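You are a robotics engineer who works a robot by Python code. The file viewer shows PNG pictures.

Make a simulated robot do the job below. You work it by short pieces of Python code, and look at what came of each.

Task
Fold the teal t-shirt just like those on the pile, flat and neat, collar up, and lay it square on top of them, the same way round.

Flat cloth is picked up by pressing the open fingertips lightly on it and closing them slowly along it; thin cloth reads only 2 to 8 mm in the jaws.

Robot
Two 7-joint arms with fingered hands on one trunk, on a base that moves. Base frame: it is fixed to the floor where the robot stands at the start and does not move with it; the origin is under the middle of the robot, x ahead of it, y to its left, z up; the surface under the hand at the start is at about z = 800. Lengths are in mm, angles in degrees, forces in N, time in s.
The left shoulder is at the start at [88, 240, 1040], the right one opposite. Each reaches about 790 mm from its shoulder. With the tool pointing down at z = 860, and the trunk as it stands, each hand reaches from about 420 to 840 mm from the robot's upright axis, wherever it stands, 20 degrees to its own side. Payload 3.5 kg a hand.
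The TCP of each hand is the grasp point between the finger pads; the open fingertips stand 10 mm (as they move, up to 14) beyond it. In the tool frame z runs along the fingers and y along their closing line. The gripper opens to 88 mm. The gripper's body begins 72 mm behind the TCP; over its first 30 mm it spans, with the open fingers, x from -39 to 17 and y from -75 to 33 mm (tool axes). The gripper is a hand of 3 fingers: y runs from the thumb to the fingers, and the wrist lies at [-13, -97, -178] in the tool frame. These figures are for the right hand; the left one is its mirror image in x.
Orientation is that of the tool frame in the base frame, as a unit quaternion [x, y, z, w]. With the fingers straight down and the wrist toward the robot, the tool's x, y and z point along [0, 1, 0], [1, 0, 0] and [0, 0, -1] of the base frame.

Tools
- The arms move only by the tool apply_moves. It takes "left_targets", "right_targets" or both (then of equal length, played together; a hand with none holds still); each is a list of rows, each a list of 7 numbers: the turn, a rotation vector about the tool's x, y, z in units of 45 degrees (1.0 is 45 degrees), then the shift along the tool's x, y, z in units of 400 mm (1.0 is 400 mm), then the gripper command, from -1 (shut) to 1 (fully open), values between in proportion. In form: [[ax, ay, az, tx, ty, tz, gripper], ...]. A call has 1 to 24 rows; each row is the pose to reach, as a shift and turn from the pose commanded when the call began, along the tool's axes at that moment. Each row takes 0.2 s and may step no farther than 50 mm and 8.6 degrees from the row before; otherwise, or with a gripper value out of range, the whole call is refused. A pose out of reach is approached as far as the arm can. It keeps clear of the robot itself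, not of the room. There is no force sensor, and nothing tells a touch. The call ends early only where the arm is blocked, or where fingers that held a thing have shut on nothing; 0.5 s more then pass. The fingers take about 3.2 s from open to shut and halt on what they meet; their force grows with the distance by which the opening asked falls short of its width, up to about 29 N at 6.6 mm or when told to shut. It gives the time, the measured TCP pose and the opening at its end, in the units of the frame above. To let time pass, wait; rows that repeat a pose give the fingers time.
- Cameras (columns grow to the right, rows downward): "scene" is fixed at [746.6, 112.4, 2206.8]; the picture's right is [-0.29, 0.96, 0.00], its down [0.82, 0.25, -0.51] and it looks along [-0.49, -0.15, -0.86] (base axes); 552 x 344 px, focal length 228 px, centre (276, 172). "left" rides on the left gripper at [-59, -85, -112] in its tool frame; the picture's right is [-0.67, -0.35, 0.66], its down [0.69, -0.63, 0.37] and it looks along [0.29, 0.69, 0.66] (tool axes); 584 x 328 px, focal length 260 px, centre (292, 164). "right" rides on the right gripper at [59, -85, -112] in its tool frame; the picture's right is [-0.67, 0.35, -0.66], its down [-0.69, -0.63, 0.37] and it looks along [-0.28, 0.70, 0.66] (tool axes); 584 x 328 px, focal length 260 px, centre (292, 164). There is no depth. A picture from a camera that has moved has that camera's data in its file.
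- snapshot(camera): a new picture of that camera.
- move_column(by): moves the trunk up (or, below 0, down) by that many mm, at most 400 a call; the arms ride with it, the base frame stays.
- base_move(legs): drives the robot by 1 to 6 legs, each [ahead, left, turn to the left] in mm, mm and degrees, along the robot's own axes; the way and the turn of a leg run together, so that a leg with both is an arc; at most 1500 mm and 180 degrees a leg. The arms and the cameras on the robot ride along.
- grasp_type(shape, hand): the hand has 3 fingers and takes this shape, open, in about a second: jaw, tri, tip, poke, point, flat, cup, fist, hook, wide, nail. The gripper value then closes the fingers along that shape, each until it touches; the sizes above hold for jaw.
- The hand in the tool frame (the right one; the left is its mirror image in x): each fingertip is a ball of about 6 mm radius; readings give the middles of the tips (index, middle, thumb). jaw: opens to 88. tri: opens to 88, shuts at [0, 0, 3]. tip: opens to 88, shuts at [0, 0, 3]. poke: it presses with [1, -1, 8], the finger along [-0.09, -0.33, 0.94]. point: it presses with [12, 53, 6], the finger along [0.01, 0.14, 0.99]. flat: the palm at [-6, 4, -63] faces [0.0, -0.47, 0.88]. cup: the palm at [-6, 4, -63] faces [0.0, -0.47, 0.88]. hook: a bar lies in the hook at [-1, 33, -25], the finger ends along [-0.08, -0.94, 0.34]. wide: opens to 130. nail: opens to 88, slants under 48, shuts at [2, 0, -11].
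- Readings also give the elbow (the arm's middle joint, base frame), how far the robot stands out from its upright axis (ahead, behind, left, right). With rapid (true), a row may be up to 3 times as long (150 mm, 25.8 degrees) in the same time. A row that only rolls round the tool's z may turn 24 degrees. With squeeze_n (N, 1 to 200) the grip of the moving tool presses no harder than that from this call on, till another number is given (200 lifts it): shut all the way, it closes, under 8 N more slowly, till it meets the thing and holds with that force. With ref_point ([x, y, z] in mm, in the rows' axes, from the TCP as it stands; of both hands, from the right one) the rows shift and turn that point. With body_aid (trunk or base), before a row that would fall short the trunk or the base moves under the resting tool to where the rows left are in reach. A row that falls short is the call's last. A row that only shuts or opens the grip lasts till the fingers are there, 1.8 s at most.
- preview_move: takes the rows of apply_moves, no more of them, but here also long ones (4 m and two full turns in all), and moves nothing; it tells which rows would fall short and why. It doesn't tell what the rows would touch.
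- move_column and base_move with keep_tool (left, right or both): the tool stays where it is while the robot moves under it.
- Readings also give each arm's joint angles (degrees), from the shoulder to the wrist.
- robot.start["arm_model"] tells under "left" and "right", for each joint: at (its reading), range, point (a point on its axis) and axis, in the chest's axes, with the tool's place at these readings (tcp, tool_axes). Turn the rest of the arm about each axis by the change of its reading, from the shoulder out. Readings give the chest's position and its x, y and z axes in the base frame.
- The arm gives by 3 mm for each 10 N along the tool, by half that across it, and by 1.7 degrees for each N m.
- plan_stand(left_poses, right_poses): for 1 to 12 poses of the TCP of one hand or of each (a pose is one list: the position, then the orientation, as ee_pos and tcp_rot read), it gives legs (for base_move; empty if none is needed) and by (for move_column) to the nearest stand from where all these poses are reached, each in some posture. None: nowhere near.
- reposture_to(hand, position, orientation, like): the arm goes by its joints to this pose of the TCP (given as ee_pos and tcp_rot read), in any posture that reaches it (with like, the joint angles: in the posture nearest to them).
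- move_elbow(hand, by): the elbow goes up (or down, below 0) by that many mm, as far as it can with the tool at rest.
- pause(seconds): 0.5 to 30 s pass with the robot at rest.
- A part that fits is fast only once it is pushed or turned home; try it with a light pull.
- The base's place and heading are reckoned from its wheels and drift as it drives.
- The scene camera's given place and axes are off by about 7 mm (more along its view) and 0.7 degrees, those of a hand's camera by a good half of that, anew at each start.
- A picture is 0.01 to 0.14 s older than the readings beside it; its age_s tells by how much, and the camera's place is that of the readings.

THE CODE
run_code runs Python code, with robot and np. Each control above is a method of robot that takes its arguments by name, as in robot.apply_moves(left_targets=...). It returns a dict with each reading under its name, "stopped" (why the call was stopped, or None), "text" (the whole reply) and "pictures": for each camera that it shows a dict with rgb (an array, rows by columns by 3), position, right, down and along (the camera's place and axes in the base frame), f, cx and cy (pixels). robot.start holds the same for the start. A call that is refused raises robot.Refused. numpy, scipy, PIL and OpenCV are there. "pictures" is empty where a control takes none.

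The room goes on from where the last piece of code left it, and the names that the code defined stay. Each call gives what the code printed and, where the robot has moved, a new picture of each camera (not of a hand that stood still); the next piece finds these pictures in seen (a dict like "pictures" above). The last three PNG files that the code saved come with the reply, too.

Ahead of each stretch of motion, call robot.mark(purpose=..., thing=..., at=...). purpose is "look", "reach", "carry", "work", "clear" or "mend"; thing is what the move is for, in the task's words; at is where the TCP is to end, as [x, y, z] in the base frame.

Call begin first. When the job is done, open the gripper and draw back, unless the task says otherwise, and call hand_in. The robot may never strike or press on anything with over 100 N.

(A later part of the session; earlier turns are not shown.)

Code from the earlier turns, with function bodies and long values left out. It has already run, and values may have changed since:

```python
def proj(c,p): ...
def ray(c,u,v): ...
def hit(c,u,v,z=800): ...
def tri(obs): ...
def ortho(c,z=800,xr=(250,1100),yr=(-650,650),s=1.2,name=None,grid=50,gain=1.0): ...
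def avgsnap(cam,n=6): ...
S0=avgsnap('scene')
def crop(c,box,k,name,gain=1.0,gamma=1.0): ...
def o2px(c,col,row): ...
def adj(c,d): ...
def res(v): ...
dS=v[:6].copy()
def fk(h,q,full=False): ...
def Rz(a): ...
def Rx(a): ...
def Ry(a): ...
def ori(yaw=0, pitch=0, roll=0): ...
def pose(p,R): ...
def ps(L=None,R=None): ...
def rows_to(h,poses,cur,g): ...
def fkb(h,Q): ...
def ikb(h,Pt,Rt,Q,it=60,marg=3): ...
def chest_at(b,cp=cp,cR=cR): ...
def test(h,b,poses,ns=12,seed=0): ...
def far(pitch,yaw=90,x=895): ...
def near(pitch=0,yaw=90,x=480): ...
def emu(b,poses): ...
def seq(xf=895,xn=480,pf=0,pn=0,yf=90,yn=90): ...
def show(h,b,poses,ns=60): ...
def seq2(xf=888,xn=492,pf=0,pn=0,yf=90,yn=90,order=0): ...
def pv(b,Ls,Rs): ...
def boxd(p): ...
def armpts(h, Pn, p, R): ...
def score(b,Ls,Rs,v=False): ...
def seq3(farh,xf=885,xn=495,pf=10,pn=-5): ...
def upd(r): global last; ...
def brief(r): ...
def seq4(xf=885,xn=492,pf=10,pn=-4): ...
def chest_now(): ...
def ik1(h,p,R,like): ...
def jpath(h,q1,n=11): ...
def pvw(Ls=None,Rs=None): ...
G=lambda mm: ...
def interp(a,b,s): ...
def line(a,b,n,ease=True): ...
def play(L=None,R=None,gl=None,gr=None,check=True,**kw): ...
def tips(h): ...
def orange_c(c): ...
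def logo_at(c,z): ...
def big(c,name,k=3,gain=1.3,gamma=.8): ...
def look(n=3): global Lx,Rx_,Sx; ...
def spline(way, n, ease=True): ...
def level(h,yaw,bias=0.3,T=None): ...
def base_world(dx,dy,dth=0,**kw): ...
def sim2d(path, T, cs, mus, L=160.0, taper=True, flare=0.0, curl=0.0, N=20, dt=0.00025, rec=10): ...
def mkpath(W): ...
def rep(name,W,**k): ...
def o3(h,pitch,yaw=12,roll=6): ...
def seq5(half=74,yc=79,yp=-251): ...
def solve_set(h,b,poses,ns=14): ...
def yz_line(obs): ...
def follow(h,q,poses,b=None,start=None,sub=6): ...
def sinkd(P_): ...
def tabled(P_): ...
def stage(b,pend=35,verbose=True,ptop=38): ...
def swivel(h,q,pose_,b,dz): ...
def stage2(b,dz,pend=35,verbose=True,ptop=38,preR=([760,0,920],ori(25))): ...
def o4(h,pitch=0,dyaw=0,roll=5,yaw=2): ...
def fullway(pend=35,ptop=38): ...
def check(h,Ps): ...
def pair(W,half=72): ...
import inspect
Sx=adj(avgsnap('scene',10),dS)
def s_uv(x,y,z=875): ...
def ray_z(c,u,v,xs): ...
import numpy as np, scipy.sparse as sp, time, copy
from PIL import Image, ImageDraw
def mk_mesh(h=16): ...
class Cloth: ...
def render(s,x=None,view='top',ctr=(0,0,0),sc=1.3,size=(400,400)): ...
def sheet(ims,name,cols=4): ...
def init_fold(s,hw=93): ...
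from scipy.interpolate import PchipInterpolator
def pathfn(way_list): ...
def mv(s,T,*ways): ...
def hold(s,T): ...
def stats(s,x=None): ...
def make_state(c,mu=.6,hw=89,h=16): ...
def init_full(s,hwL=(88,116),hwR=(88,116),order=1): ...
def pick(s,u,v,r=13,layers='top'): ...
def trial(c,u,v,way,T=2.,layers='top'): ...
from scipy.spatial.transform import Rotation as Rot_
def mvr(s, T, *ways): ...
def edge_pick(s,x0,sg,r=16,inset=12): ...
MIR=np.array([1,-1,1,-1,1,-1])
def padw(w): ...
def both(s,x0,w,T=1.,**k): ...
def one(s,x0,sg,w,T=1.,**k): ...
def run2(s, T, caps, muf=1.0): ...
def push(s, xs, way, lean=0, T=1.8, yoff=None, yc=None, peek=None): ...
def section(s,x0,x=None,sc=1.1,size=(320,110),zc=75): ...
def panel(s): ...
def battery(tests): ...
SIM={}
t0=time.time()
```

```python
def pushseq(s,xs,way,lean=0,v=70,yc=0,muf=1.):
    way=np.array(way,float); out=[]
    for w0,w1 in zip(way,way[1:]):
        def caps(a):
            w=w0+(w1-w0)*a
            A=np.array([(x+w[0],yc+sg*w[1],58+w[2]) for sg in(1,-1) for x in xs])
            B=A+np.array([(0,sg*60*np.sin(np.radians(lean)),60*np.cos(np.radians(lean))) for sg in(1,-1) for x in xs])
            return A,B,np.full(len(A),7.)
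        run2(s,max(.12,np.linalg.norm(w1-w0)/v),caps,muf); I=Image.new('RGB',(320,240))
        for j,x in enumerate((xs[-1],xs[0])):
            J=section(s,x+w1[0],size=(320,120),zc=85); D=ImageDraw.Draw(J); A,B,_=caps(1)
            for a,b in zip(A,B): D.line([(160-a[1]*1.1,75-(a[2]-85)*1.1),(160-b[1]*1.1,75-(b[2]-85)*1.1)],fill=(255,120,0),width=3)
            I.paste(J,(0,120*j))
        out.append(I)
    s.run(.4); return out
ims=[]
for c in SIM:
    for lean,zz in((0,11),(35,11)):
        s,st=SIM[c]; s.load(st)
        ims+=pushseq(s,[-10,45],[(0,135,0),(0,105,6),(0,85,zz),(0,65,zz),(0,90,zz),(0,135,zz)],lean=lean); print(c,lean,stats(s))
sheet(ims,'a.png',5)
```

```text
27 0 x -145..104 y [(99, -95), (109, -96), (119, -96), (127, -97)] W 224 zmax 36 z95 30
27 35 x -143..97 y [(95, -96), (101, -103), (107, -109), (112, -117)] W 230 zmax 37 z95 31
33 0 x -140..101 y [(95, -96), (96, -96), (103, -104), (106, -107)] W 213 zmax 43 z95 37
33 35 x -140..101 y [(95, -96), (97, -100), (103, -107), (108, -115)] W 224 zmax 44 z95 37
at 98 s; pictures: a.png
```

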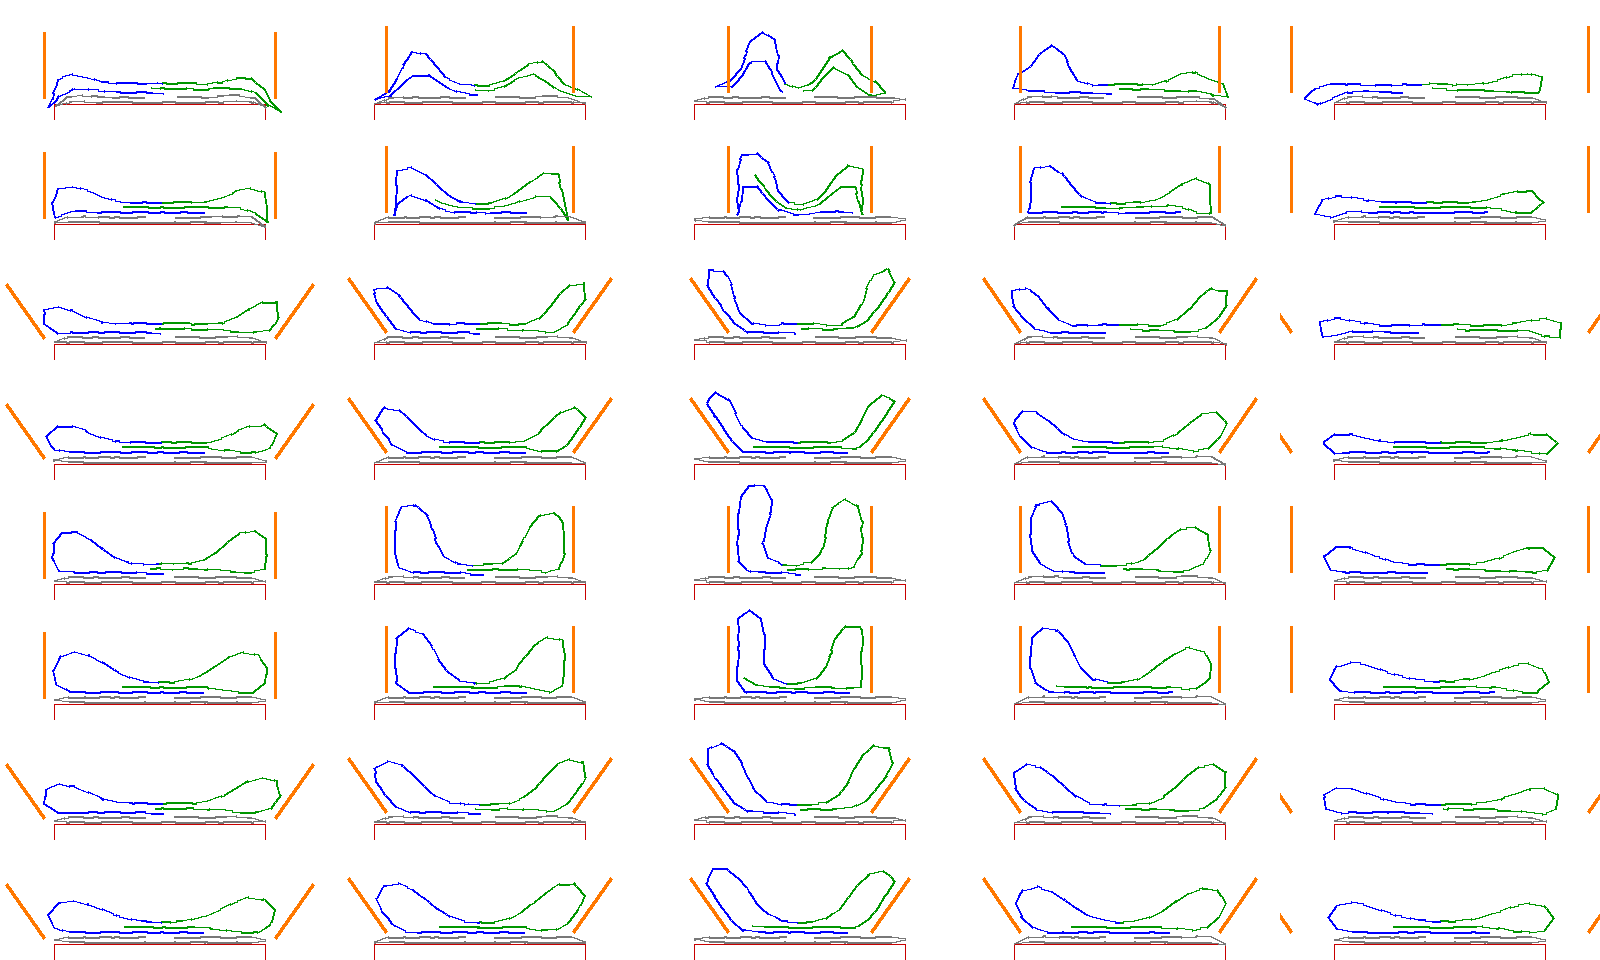

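```python
def ypinch(s,x0,way,v=70,muf=1.2,film=False,sep=7):
    # way rows: (dx, y outer tip, y inner tip, z tip centre, lean) ; thumb outside, two fingers inside
    way=np.array(way,float); out=[]
    for w0,w1 in zip(way,way[1:]):
        def caps(a):
            w=w0+(w1-w0)*a; A=[];B=[]; mid=(w[1]+w[2])/2; hg=(w[1]-w[2])/2; l=np.radians(w[4])
            for sg in(1,-1):
                for dx,k in((0,1),(-sep,-1),(sep,-1)):
                    p=np.array([x0+w[0]+dx,sg*(mid+k*hg*np.cos(l)),58+w[3]-k*hg*np.sin(l)]); sp_=l+k*np.radians(25)*max(0,1-hg/45)
                    A.append(p); B.append(p+45*np.array([0,sg*np.sin(sp_),np.cos(sp_)]))
            return np.array(A),np.array(B),np.full(6,6.5)
        run2(s,max(.15,abs(w1-w0).max()/v),caps,muf)
        if film:
            I=Image.new('RGB',(270,240))
            for j,x in enumerate((x0+w1[0],x0-40)):
                J=section(s,x,size=(270,120),zc=85,sc=1); D=ImageDraw.Draw(J); A,B,_=caps(1)
                if j==0:
                    for a,b in zip(A,B): D.line([(135-a[1],75-(a[2]-85)),(135-b[1],75-(b[2]-85))],fill=(255,120,0),width=3)
                I.paste(J,(0,120*j))
            out.append(I)
    s.run(.4); return out
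ims=[]; t0=time.time()
for c in SIM:
    for w in ([(0,130,70,50,0),(0,130,70,16,0),(0,100,82,16,0),(-6,62,44,16,0),(-6,95,40,18,0),(-6,115,50,30,0),(-6,125,60,80,0)],
              [(0,130,70,50,0),(0,130,70,16,0),(0,100,82,16,0),(-6,72,54,20,-45),(-6,95,45,30,-30),(-6,115,55,50,-10),(-6,125,60,80,0)]):
        s,st=SIM[c]; s.load(st); ims+=ypinch(s,35,w,film=True); print(c,stats(s))
sheet(ims,'a.png',6); print(time.time()-t0)
```

```text
27 x -150..101 y [(95, -105), (96, -122), (96, -135), (96, -141)] W 238 zmax 42 z95 30
27 x -144..99 y [(95, -98), (101, -110), (107, -122), (116, -130)] W 247 zmax 39 z95 30
33 x -148..100 y [(95, -103), (95, -119), (95, -133), (96, -144)] W 240 zmax 46 z95 37
33 x -142..102 y [(95, -98), (96, -109), (102, -123), (110, -132)] W 243 zmax 45 z95 37
42.707350730895996
at 98 s; pictures: a.png
```

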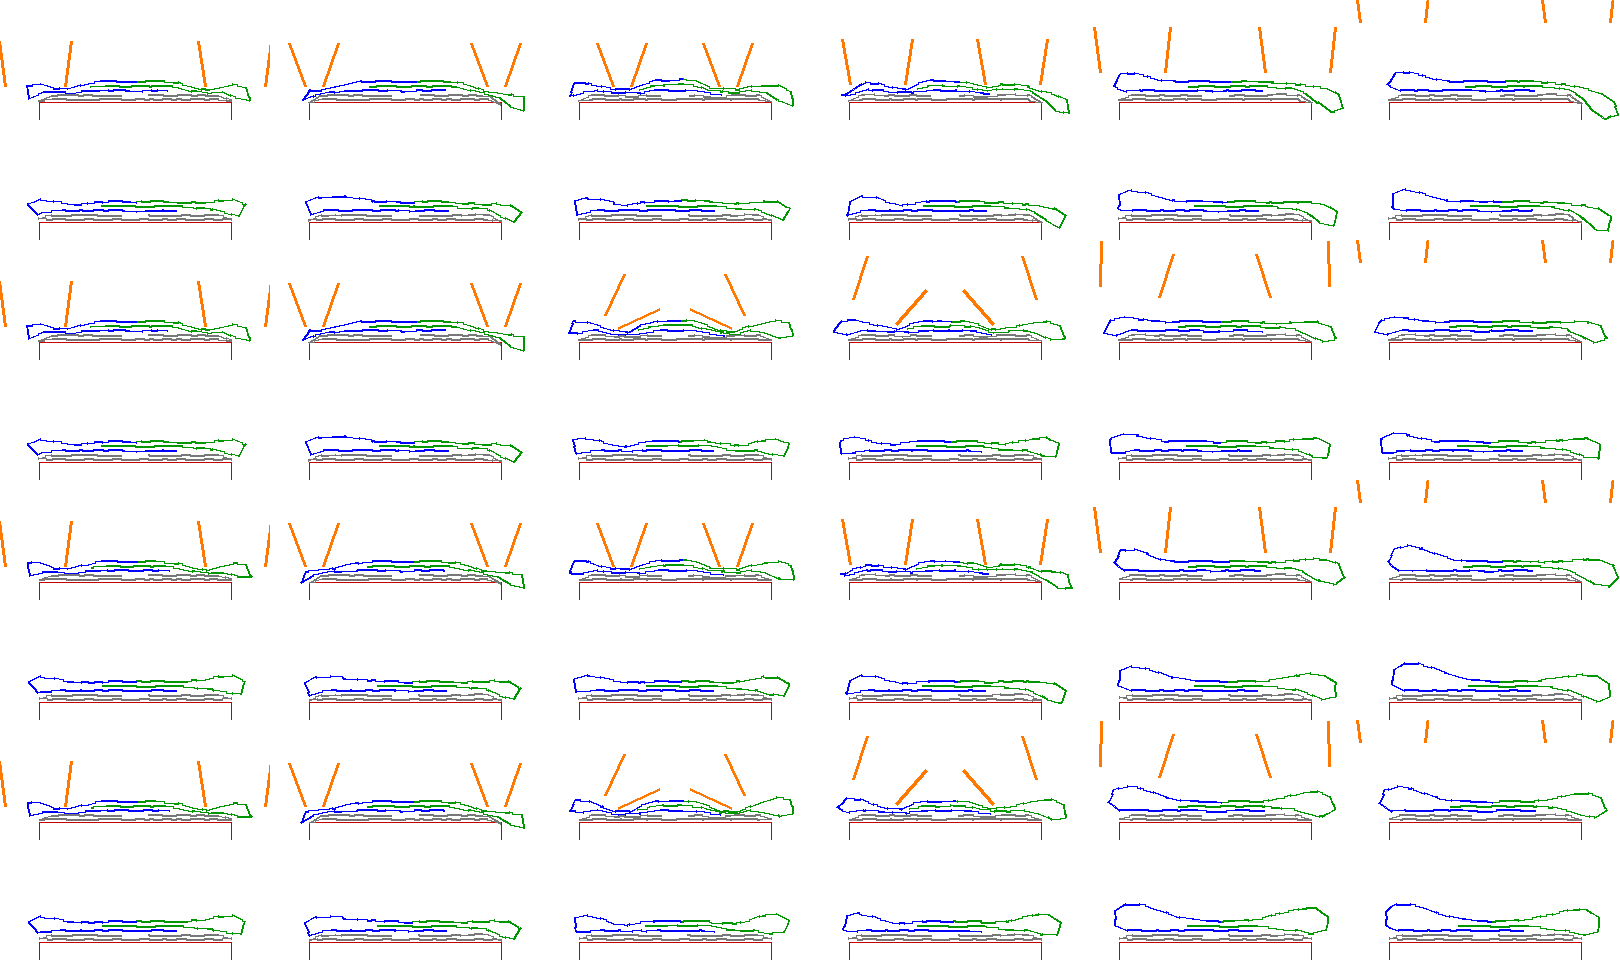

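```python
def pushseq(s,xs,way,v=100,yc=0,muf=1.,film=False):
    # rows: dx,|y|,z,lean
    way=np.array(way,float); out=[]
    for w0,w1 in zip(way,way[1:]):
        def caps(a):
            w=w0+(w1-w0)*a; l=np.radians(w[3])
            A=np.array([(x+w[0],yc+sg*w[1],58+w[2]) for sg in(1,-1) for x in xs])
            B=A+np.array([(0,sg*70*np.sin(l),70*np.cos(l)) for sg in(1,-1) for x in xs])
            return A,B,np.full(len(A),7.)
        run2(s,max(.05,np.linalg.norm((w1-w0)[:3])/v),caps,muf)
        if film:
            I=Image.new('RGB',(270,120)); J=section(s,xs[-1]+w1[0],size=(270,120),zc=85,sc=1); D=ImageDraw.Draw(J); A,B,_=caps(1)
            for a,b in zip(A,B): D.line([(135-a[1],75-(a[2]-85)),(135-b[1],75-(b[2]-85))],fill=(255,120,0),width=3)
            out.append(J)
    s.run(.4); out.append(section(s,xs[-1],size=(270,120),zc=85,sc=1)); return out
ims=[]; t0=time.time()
for c in SIM:
    for name,xs,ln,v,ye in(('neg30',[-10,45],-30,100,70),('neg15 fast',[-10,45],-15,300,70),('0 fast',[-10,45],0,300,65),('neg30 one',[15,25],-30,150,70),('0 deep',[-10,45],0,200,45),('neg20 near',[-45,10],-20,150,68)):
        s,st=SIM[c]; s.load(st)
        ims+=pushseq(s,xs,[(0,140,-3,ln),(0,108,2,ln),(0,90,9,ln),(0,ye,11,ln),(0,100,13,ln),(0,140,25,ln)],v=v,film=True); print(c,name,stats(s))
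sheet(ims,'a.png',6); print(time.time()-t0)
```

```text
27 neg30 x -144..97 y [(96, -95), (99, -96), (109, -99), (116, -108)] W 225 zmax 39 z95 33
27 neg15 fast x -147..105 y [(95, -102), (96, -120), (96, -130), (99, -139)] W 239 zmax 41 z95 30
27 0 fast x -139..105 y [(95, -96), (99, -99), (106, -106), (111, -109)] W 220 zmax 38 z95 31
27 neg30 one x -147..109 y [(95, -102), (96, -115), (96, -127), (96, -136)] W 233 zmax 40 z95 30
27 0 deep x -142..100 y [(96, -95), (102, -96), (112, -102), (115, -103)] W 219 zmax 37 z95 31
27 neg20 near x -138..102 y [(96, -95), (96, -96), (96, -96), (104, -104)] W 209 zmax 50 z95 38
33 neg30 x -143..100 y [(95, -96), (95, -97), (96, -106), (98, -115)] W 213 zmax 43 z95 37
33 neg15 fast x -139..105 y [(96, -95), (99, -95), (107, -100), (111, -103)] W 215 zmax 43 z95 37
33 0 fast x -139..103 y [(96, -96), (99, -96), (106, -101), (111, -105)] W 217 zmax 44 z95 38
33 neg30 one x -138..110 y [(96, -95), (99, -95), (108, -96), (115, -97)] W 213 zmax 42 z95 37
33 0 deep x -141..98 y [(95, -96), (98, -95), (106, -101), (110, -105)] W 215 zmax 43 z95 37
33 neg20 near x -134..113 y [(95, -96), (95, -95), (95, -101), (100, -108)] W 208 zmax 42 z95 37
44.91141366958618
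at 98 s; pictures: a.png
```

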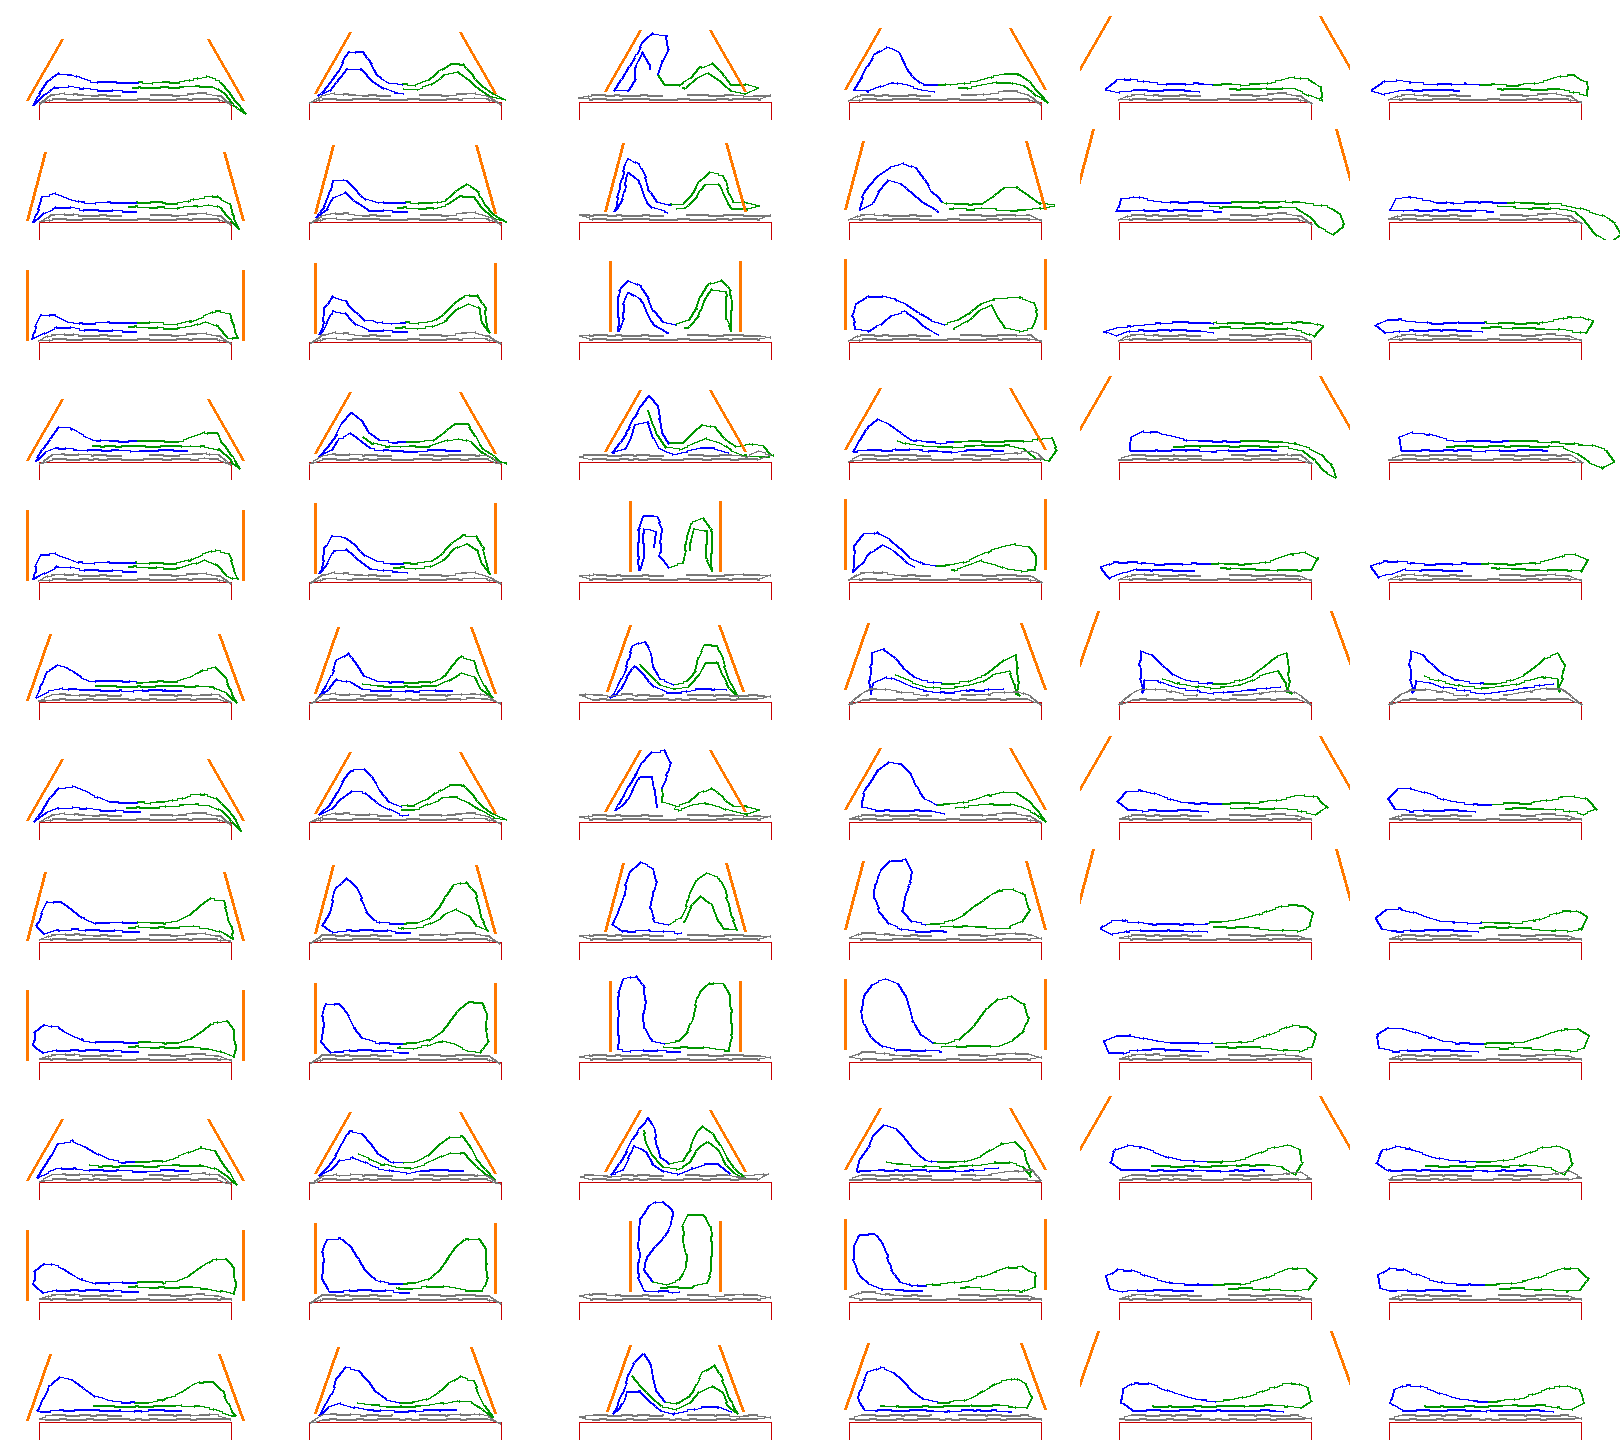

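```python
t0=time.time(); ims=[]
for c in SIM:
    for name,xs,ye,dx,ln in(('a',[-10,55],70,0,0),('b',[-35,35],65,0,0),('c dx-',[5,70],70,-30,0),('d',[-35,35],65,-20,-10)):
        s,st=SIM[c]; s.load(st); o=[]
        for rep in range(2):
            pushseq(s,xs,[(0,135,-3,ln),(0,108,3,ln),(dx*.4,90,10,ln),(dx,ye,12,ln),(dx,100,13,ln),(dx,135,20,ln)],v=170); print(c,name,rep,stats(s))
        ims.append(panel(s))
sheet(ims,'a.png',4); print(time.time()-t0)
```

```text
27 a 0 x -142..104 y [(97, -95), (105, -96), (115, -99), (120, -99)] W 219 zmax 37 z95 31
27 a 1 x -142..99 y [(95, -95), (100, -97), (109, -105), (112, -108)] W 220 zmax 37 z95 31
27 b 0 x -139..105 y [(95, -96), (98, -103), (105, -108), (110, -117)] W 228 zmax 38 z95 31
27 b 1 x -140..103 y [(95, -95), (97, -96), (107, -99), (113, -106)] W 220 zmax 38 z95 31
27 c dx- 0 x -149..91 y [(98, -95), (108, -96), (117, -98), (120, -99)] W 220 zmax 37 z95 31
27 c dx- 1 x -157..91 y [(99, -95), (110, -96), (120, -96), (122, -97)] W 220 zmax 35 z95 30
27 d 0 x -149..102 y [(95, -103), (96, -117), (96, -128), (96, -134)] W 231 zmax 40 z95 30
27 d 1 x -159..96 y [(95, -117), (96, -132), (96, -143), (96, -142)] W 240 zmax 42 z95 29
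33 a 0 x -140..101 y [(95, -96), (99, -97), (105, -104), (111, -109)] W 220 zmax 43 z95 37
33 a 1 x -141..99 y [(95, -96), (97, -96), (104, -104), (107, -107)] W 215 zmax 43 z95 37
33 b 0 x -140..101 y [(95, -96), (99, -97), (106, -103), (111, -107)] W 218 zmax 43 z95 37
33 b 1 x -140..101 y [(95, -96), (97, -95), (104, -102), (106, -106)] W 213 zmax 43 z95 37
33 c dx- 0 x -142..95 y [(95, -96), (99, -96), (105, -104), (113, -107)] W 220 zmax 43 z95 38
33 c dx- 1 x -147..91 y [(95, -96), (99, -97), (102, -106), (109, -110)] W 220 zmax 42 z95 37
33 d 0 x -141..100 y [(96, -95), (99, -95), (107, -100), (112, -103)] W 215 zmax 43 z95 38
33 d 1 x -143..95 y [(95, -95), (97, -95), (104, -98), (107, -101)] W 209 zmax 43 z95 37
59.052271127700806
at 98 s; pictures: a.png
```

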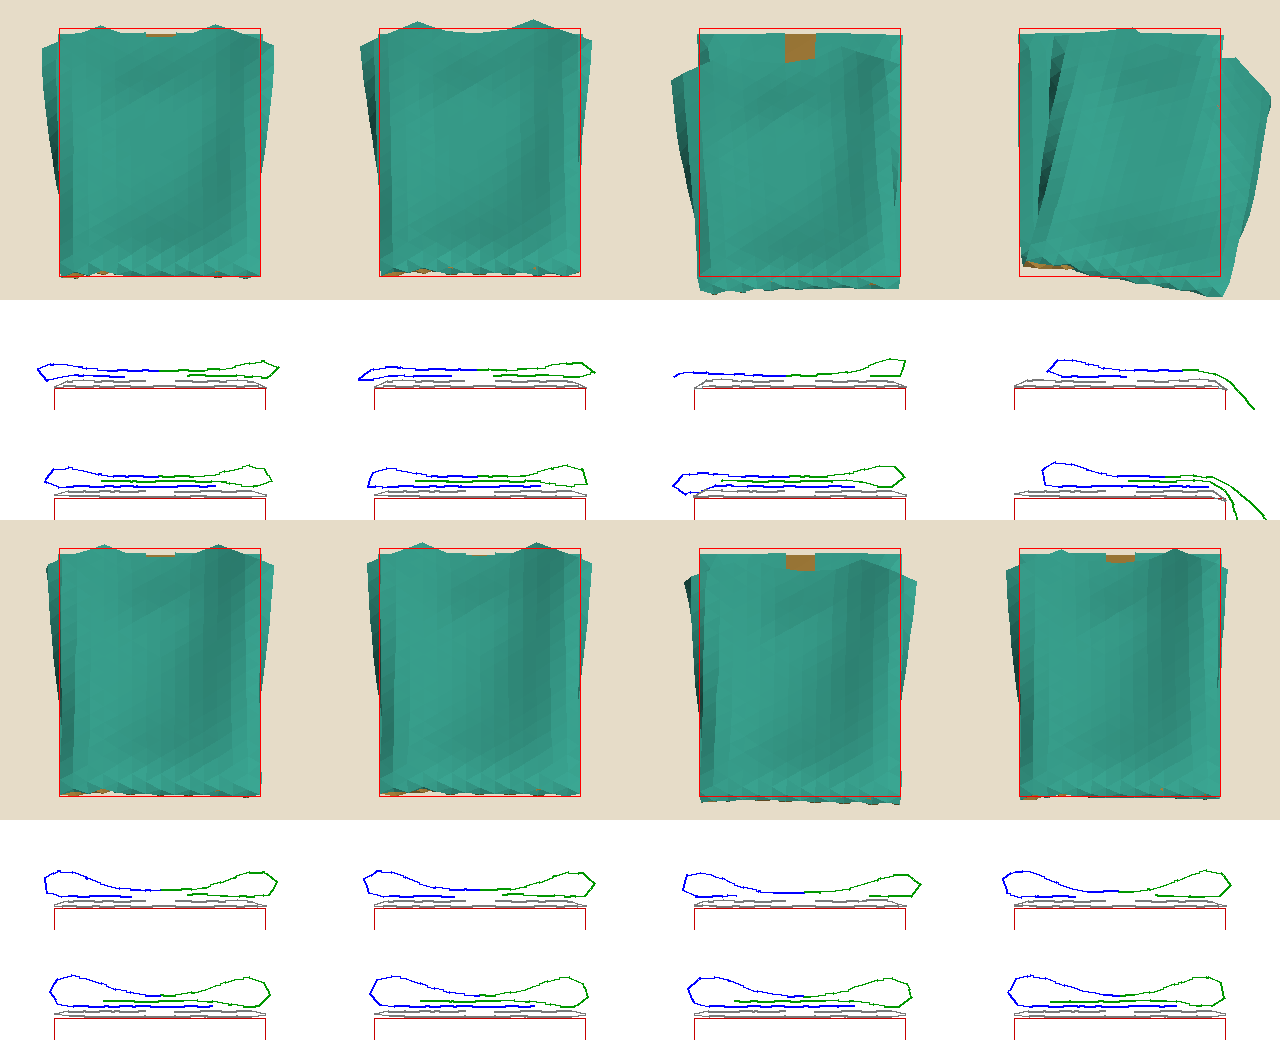

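```python
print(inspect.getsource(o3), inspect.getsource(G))
W=spline([(692,-250,892,0,2,5,35),(675.5,-250,881,1.5,2,5,35)],3)
Ls,Rs=pair(W); check('right',Rs[-1:])
W3=[(675.5,-250,881,1.5,2,5,35)]*2+[(670,-250,891,1.5,2,5,34),(662,-250,915,1,2,5,30),(665,-250,945,0,2,5,24)]
Ls2,Rs2=pair(W3); check('right',Rs2); print(pvw(Ls+Ls2,Rs+Rs2))
```

```text
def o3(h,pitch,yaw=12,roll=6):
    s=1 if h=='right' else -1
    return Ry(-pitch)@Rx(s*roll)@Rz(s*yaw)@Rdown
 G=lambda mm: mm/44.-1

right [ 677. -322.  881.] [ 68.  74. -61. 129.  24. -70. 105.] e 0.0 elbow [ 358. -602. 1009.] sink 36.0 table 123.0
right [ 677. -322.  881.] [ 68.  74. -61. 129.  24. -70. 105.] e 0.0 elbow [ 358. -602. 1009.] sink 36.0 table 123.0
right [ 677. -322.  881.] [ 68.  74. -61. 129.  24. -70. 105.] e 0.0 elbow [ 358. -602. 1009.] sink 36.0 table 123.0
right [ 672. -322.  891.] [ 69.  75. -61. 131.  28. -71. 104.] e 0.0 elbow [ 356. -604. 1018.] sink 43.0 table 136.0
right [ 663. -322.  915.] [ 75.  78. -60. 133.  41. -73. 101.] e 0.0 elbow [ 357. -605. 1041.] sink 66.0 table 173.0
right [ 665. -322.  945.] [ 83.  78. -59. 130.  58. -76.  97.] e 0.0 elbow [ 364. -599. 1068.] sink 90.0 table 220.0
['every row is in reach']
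at 98 s; pictures: scene
```

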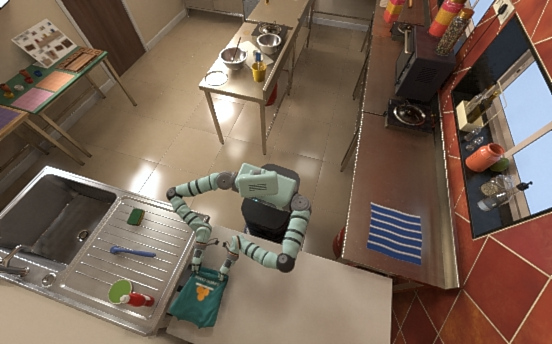

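```python
robot.mark(purpose='carry',thing='teal t-shirt onto the pile',at=[674,-178,881])
r=play(Ls,Rs)
look(4)
def cmp_pile(S,z=882,name='a.png'):
    A=ortho(S,z=z,xr=(620,960),yr=(-400,-100),s=2.6,gain=1.5); B=ortho(adj(S0,dS),z=858,xr=(620,960),yr=(-400,-100),s=2.6,gain=1.5)
    I=Image.new('RGB',(A.width*2,A.height)); I.paste(A,(0,0)); I.paste(B,(A.width,0)); I.save(name)
cmp_pile(Sx)
```

```text
t 99.4 stopped None base [115.3, -97.3, -4.7] chest [167.1, -102.2, 1047.0]
left [672.9, -178.8, 881.4] gap 5.0 q [108.6, 29.6, -94.3, 111.1, 61.1, -120.2, 154.0] elbow [547.0, 108.0, 1076.0] tips [[-5.9, 10.8, 4.0], [8.0, 8.4, 3.3], [-3.0, -2.9, -0.8]]
right [677.4, -322.5, 881.6] gap 2.2 q [67.4, 74.3, -60.9, 130.1, 24.2, -70.1, 104.8] elbow [354.0, -601.0, 1011.0] tips [[4.9, 11.8, 4.6], [-5.1, 6.9, 3.2], [6.4, -1.7, 1.0]]
left dev [-0.7 -0.8  0.4] [ 0.3 -0.1 -0.3]
right dev [ 0.  -0.5  0.6] [-0.  -0.2 -0.1]
at 100 s; pictures: scene, right, left, b.png, c.png, a.png
```

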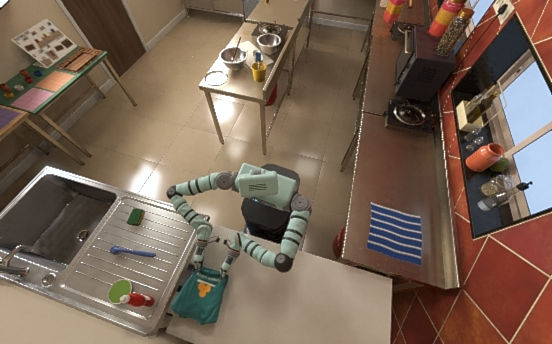

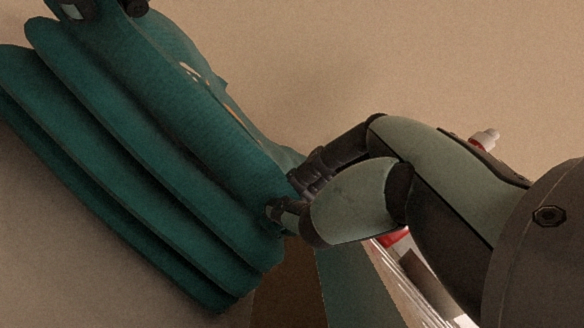

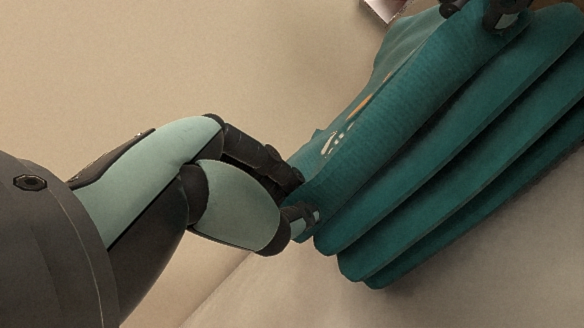

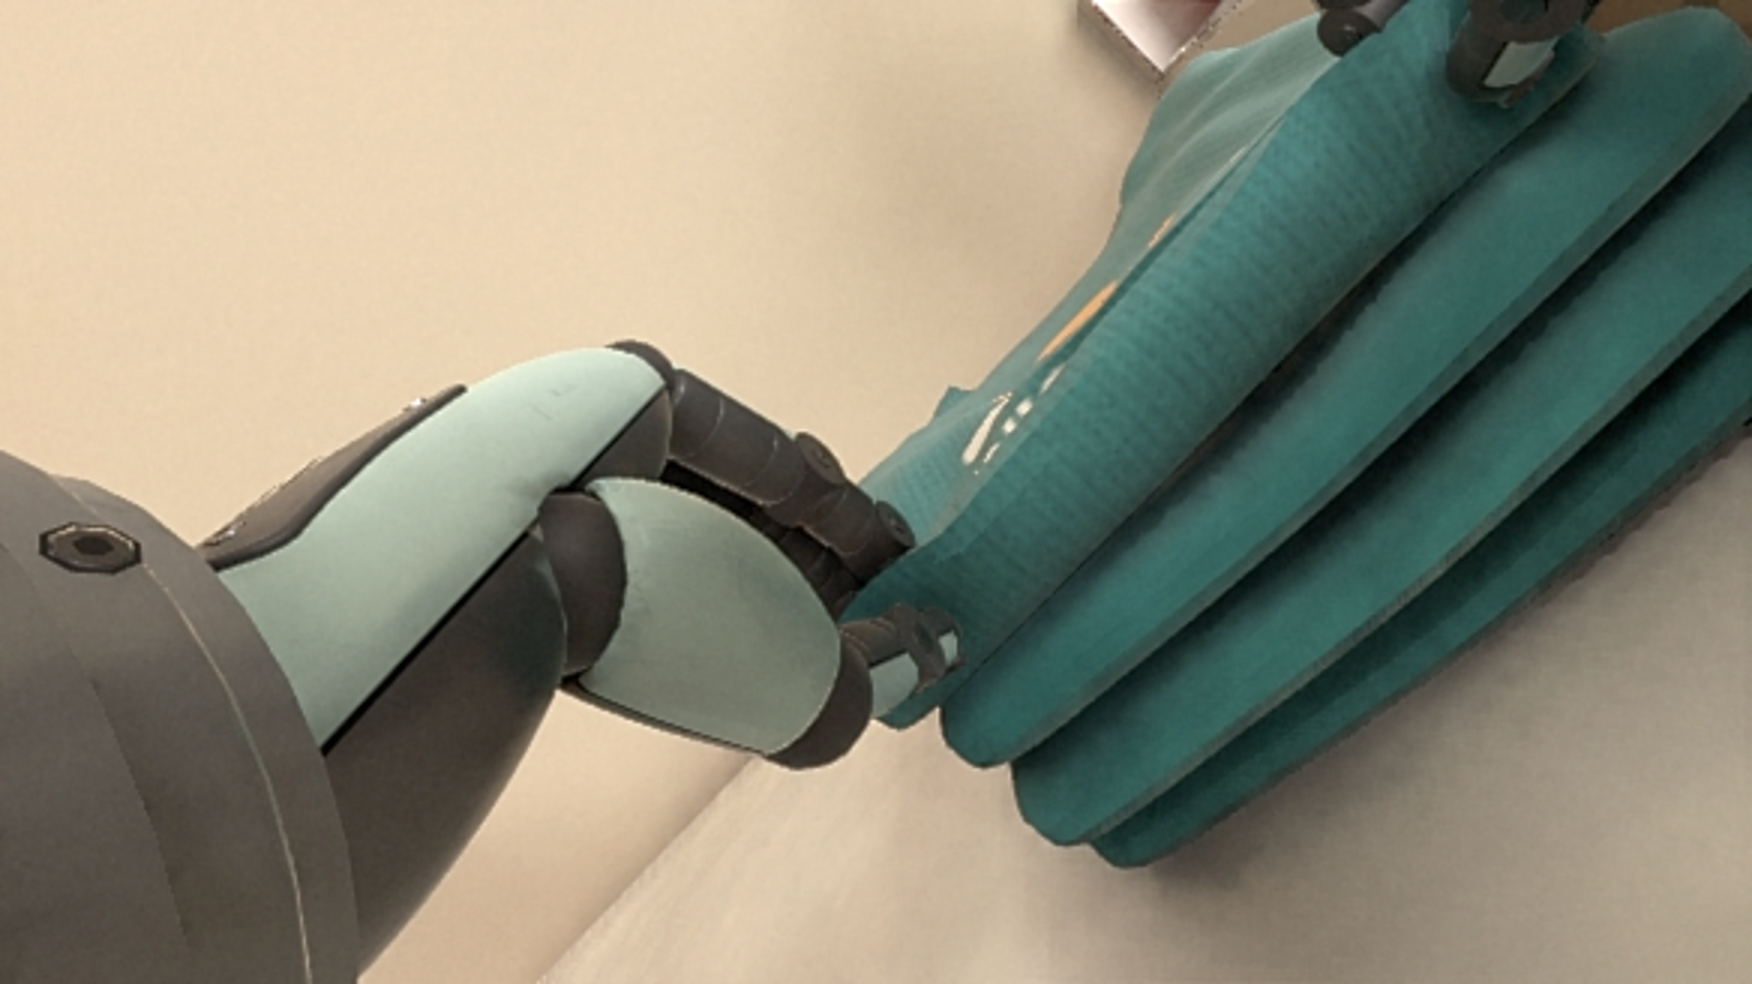

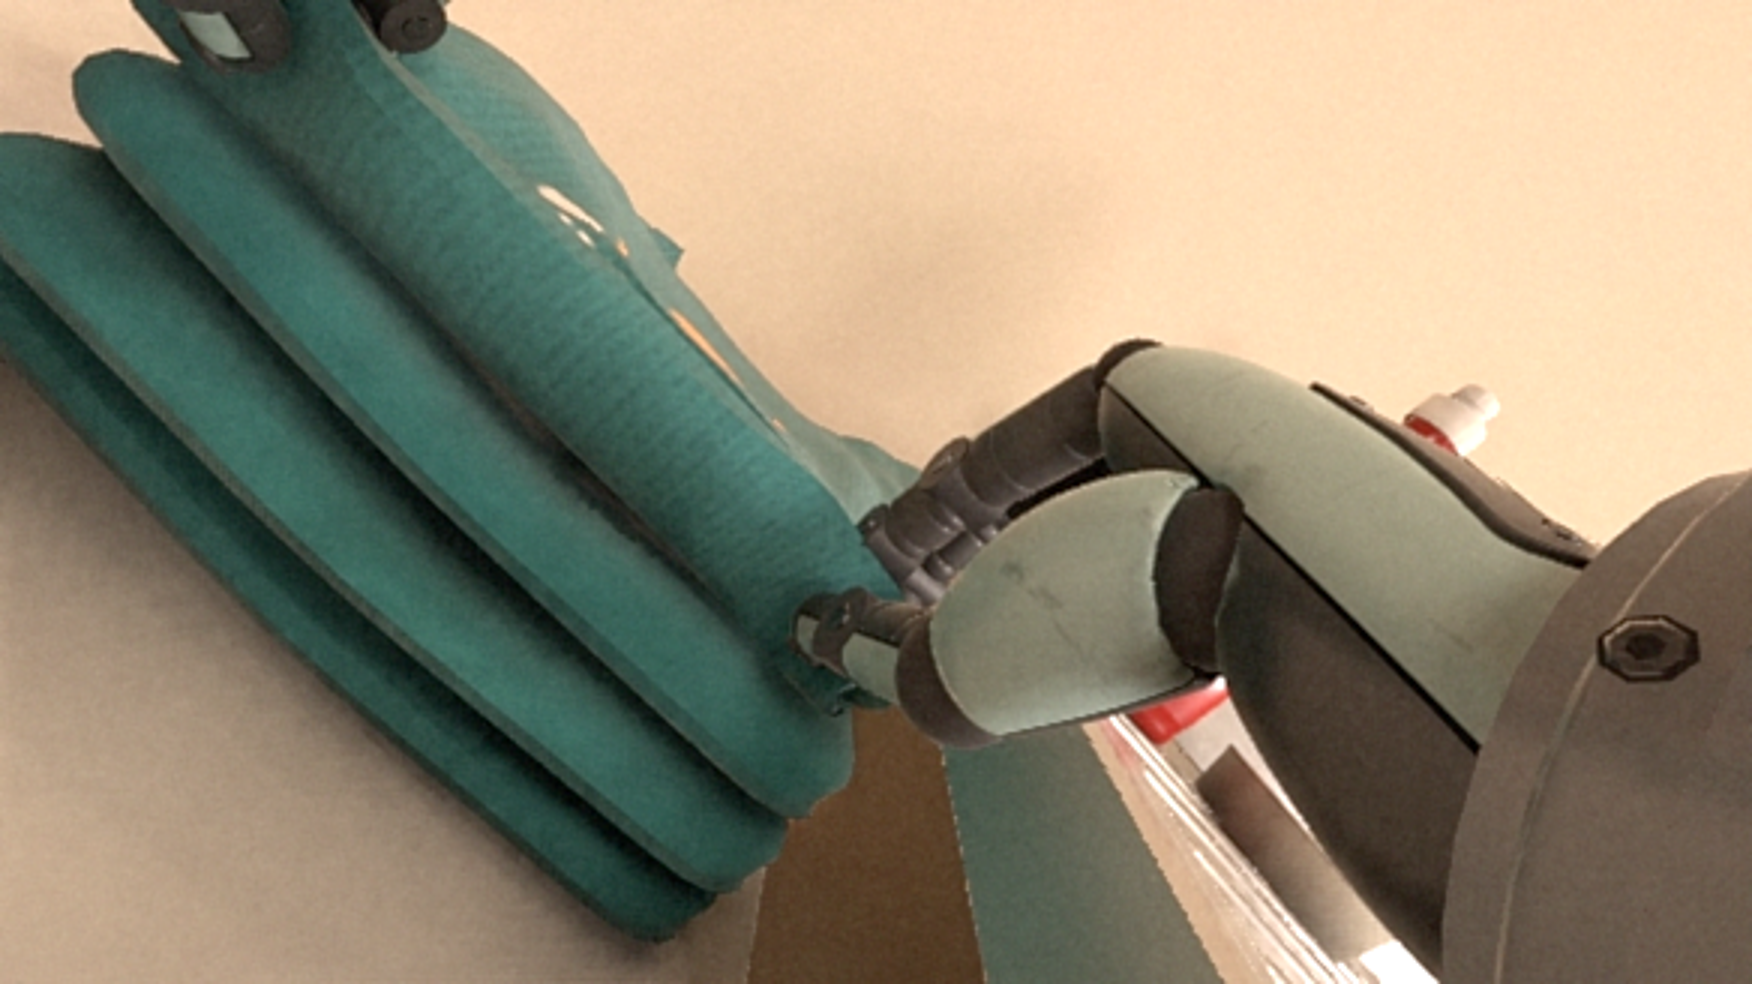

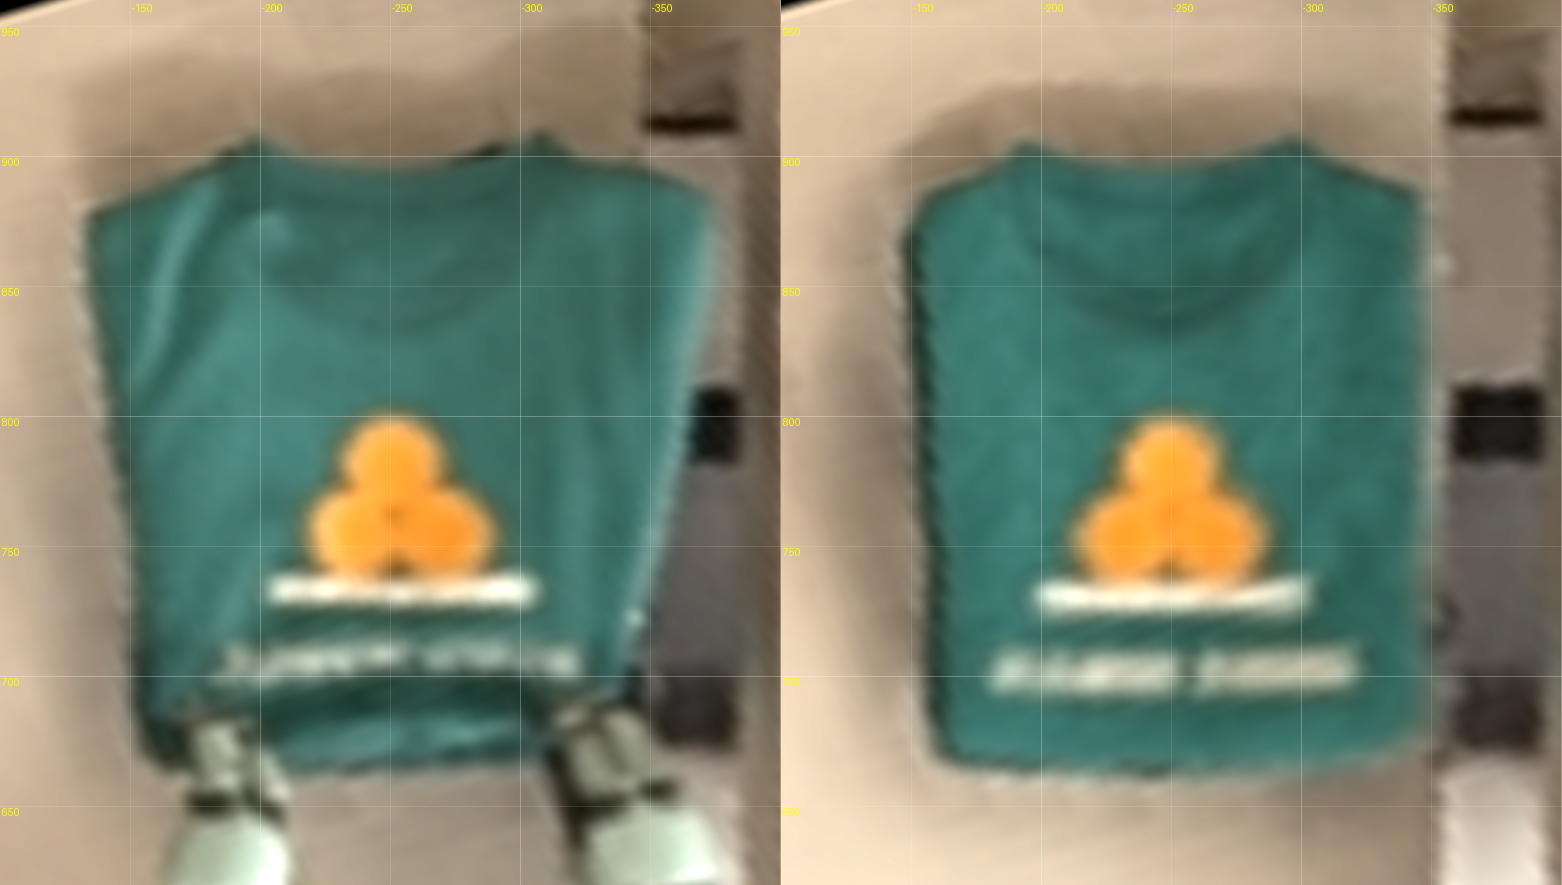

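```python
robot.mark(purpose='clear',thing='teal t-shirt',at=[668,-172,950])
W3=[(675.5,-250,881,1.5,2,5,35),(673,-250,887,1.5,2,5,34.5),(666,-250,902,1.5,2,5,32),(662,-250,926,1,2,4,27),(668,-250,950,0,2,3,21)]
Ls2,Rs2=[],[]
for w,hf in zip(W3,(72,72,72,74,80)):
    a,b=pair([w],hf); Ls2+=a; Rs2+=b
g=[G(34),G(38),G(42),G(46),G(50)]
r=play(Ls2,Rs2,g,g)
look(4); cmp_pile(Sx)
```

```text
t 101.6 stopped None base [115.3, -97.3, -4.7] chest [167.2, -101.9, 1047.1]
left [667.4, -170.4, 949.9] gap 48.5 q [114.9, 37.6, -82.4, 111.2, 79.8, -111.3, 139.5] elbow [540.0, 137.0, 1127.0] tips [[-4.8, 31.1, 2.5], [8.6, 31.4, 2.4], [1.4, -31.2, 1.6]]
right [668.3, -330.0, 950.4] gap 47.9 q [84.2, 79.4, -58.0, 128.2, 64.7, -77.3, 95.1] elbow [361.0, -598.0, 1077.0] tips [[5.1, 30.3, 3.5], [-8.4, 30.6, 3.2], [-0.7, -31.2, 2.3]]
left dev [-0.6 -0.4 -0.1] [-0.   0.4 -0. ]
right dev [0.3 0.  0.4] [0.2 0.2 0.1]
at 102 s; pictures: scene, right, left, b.png, c.png, a.png
```

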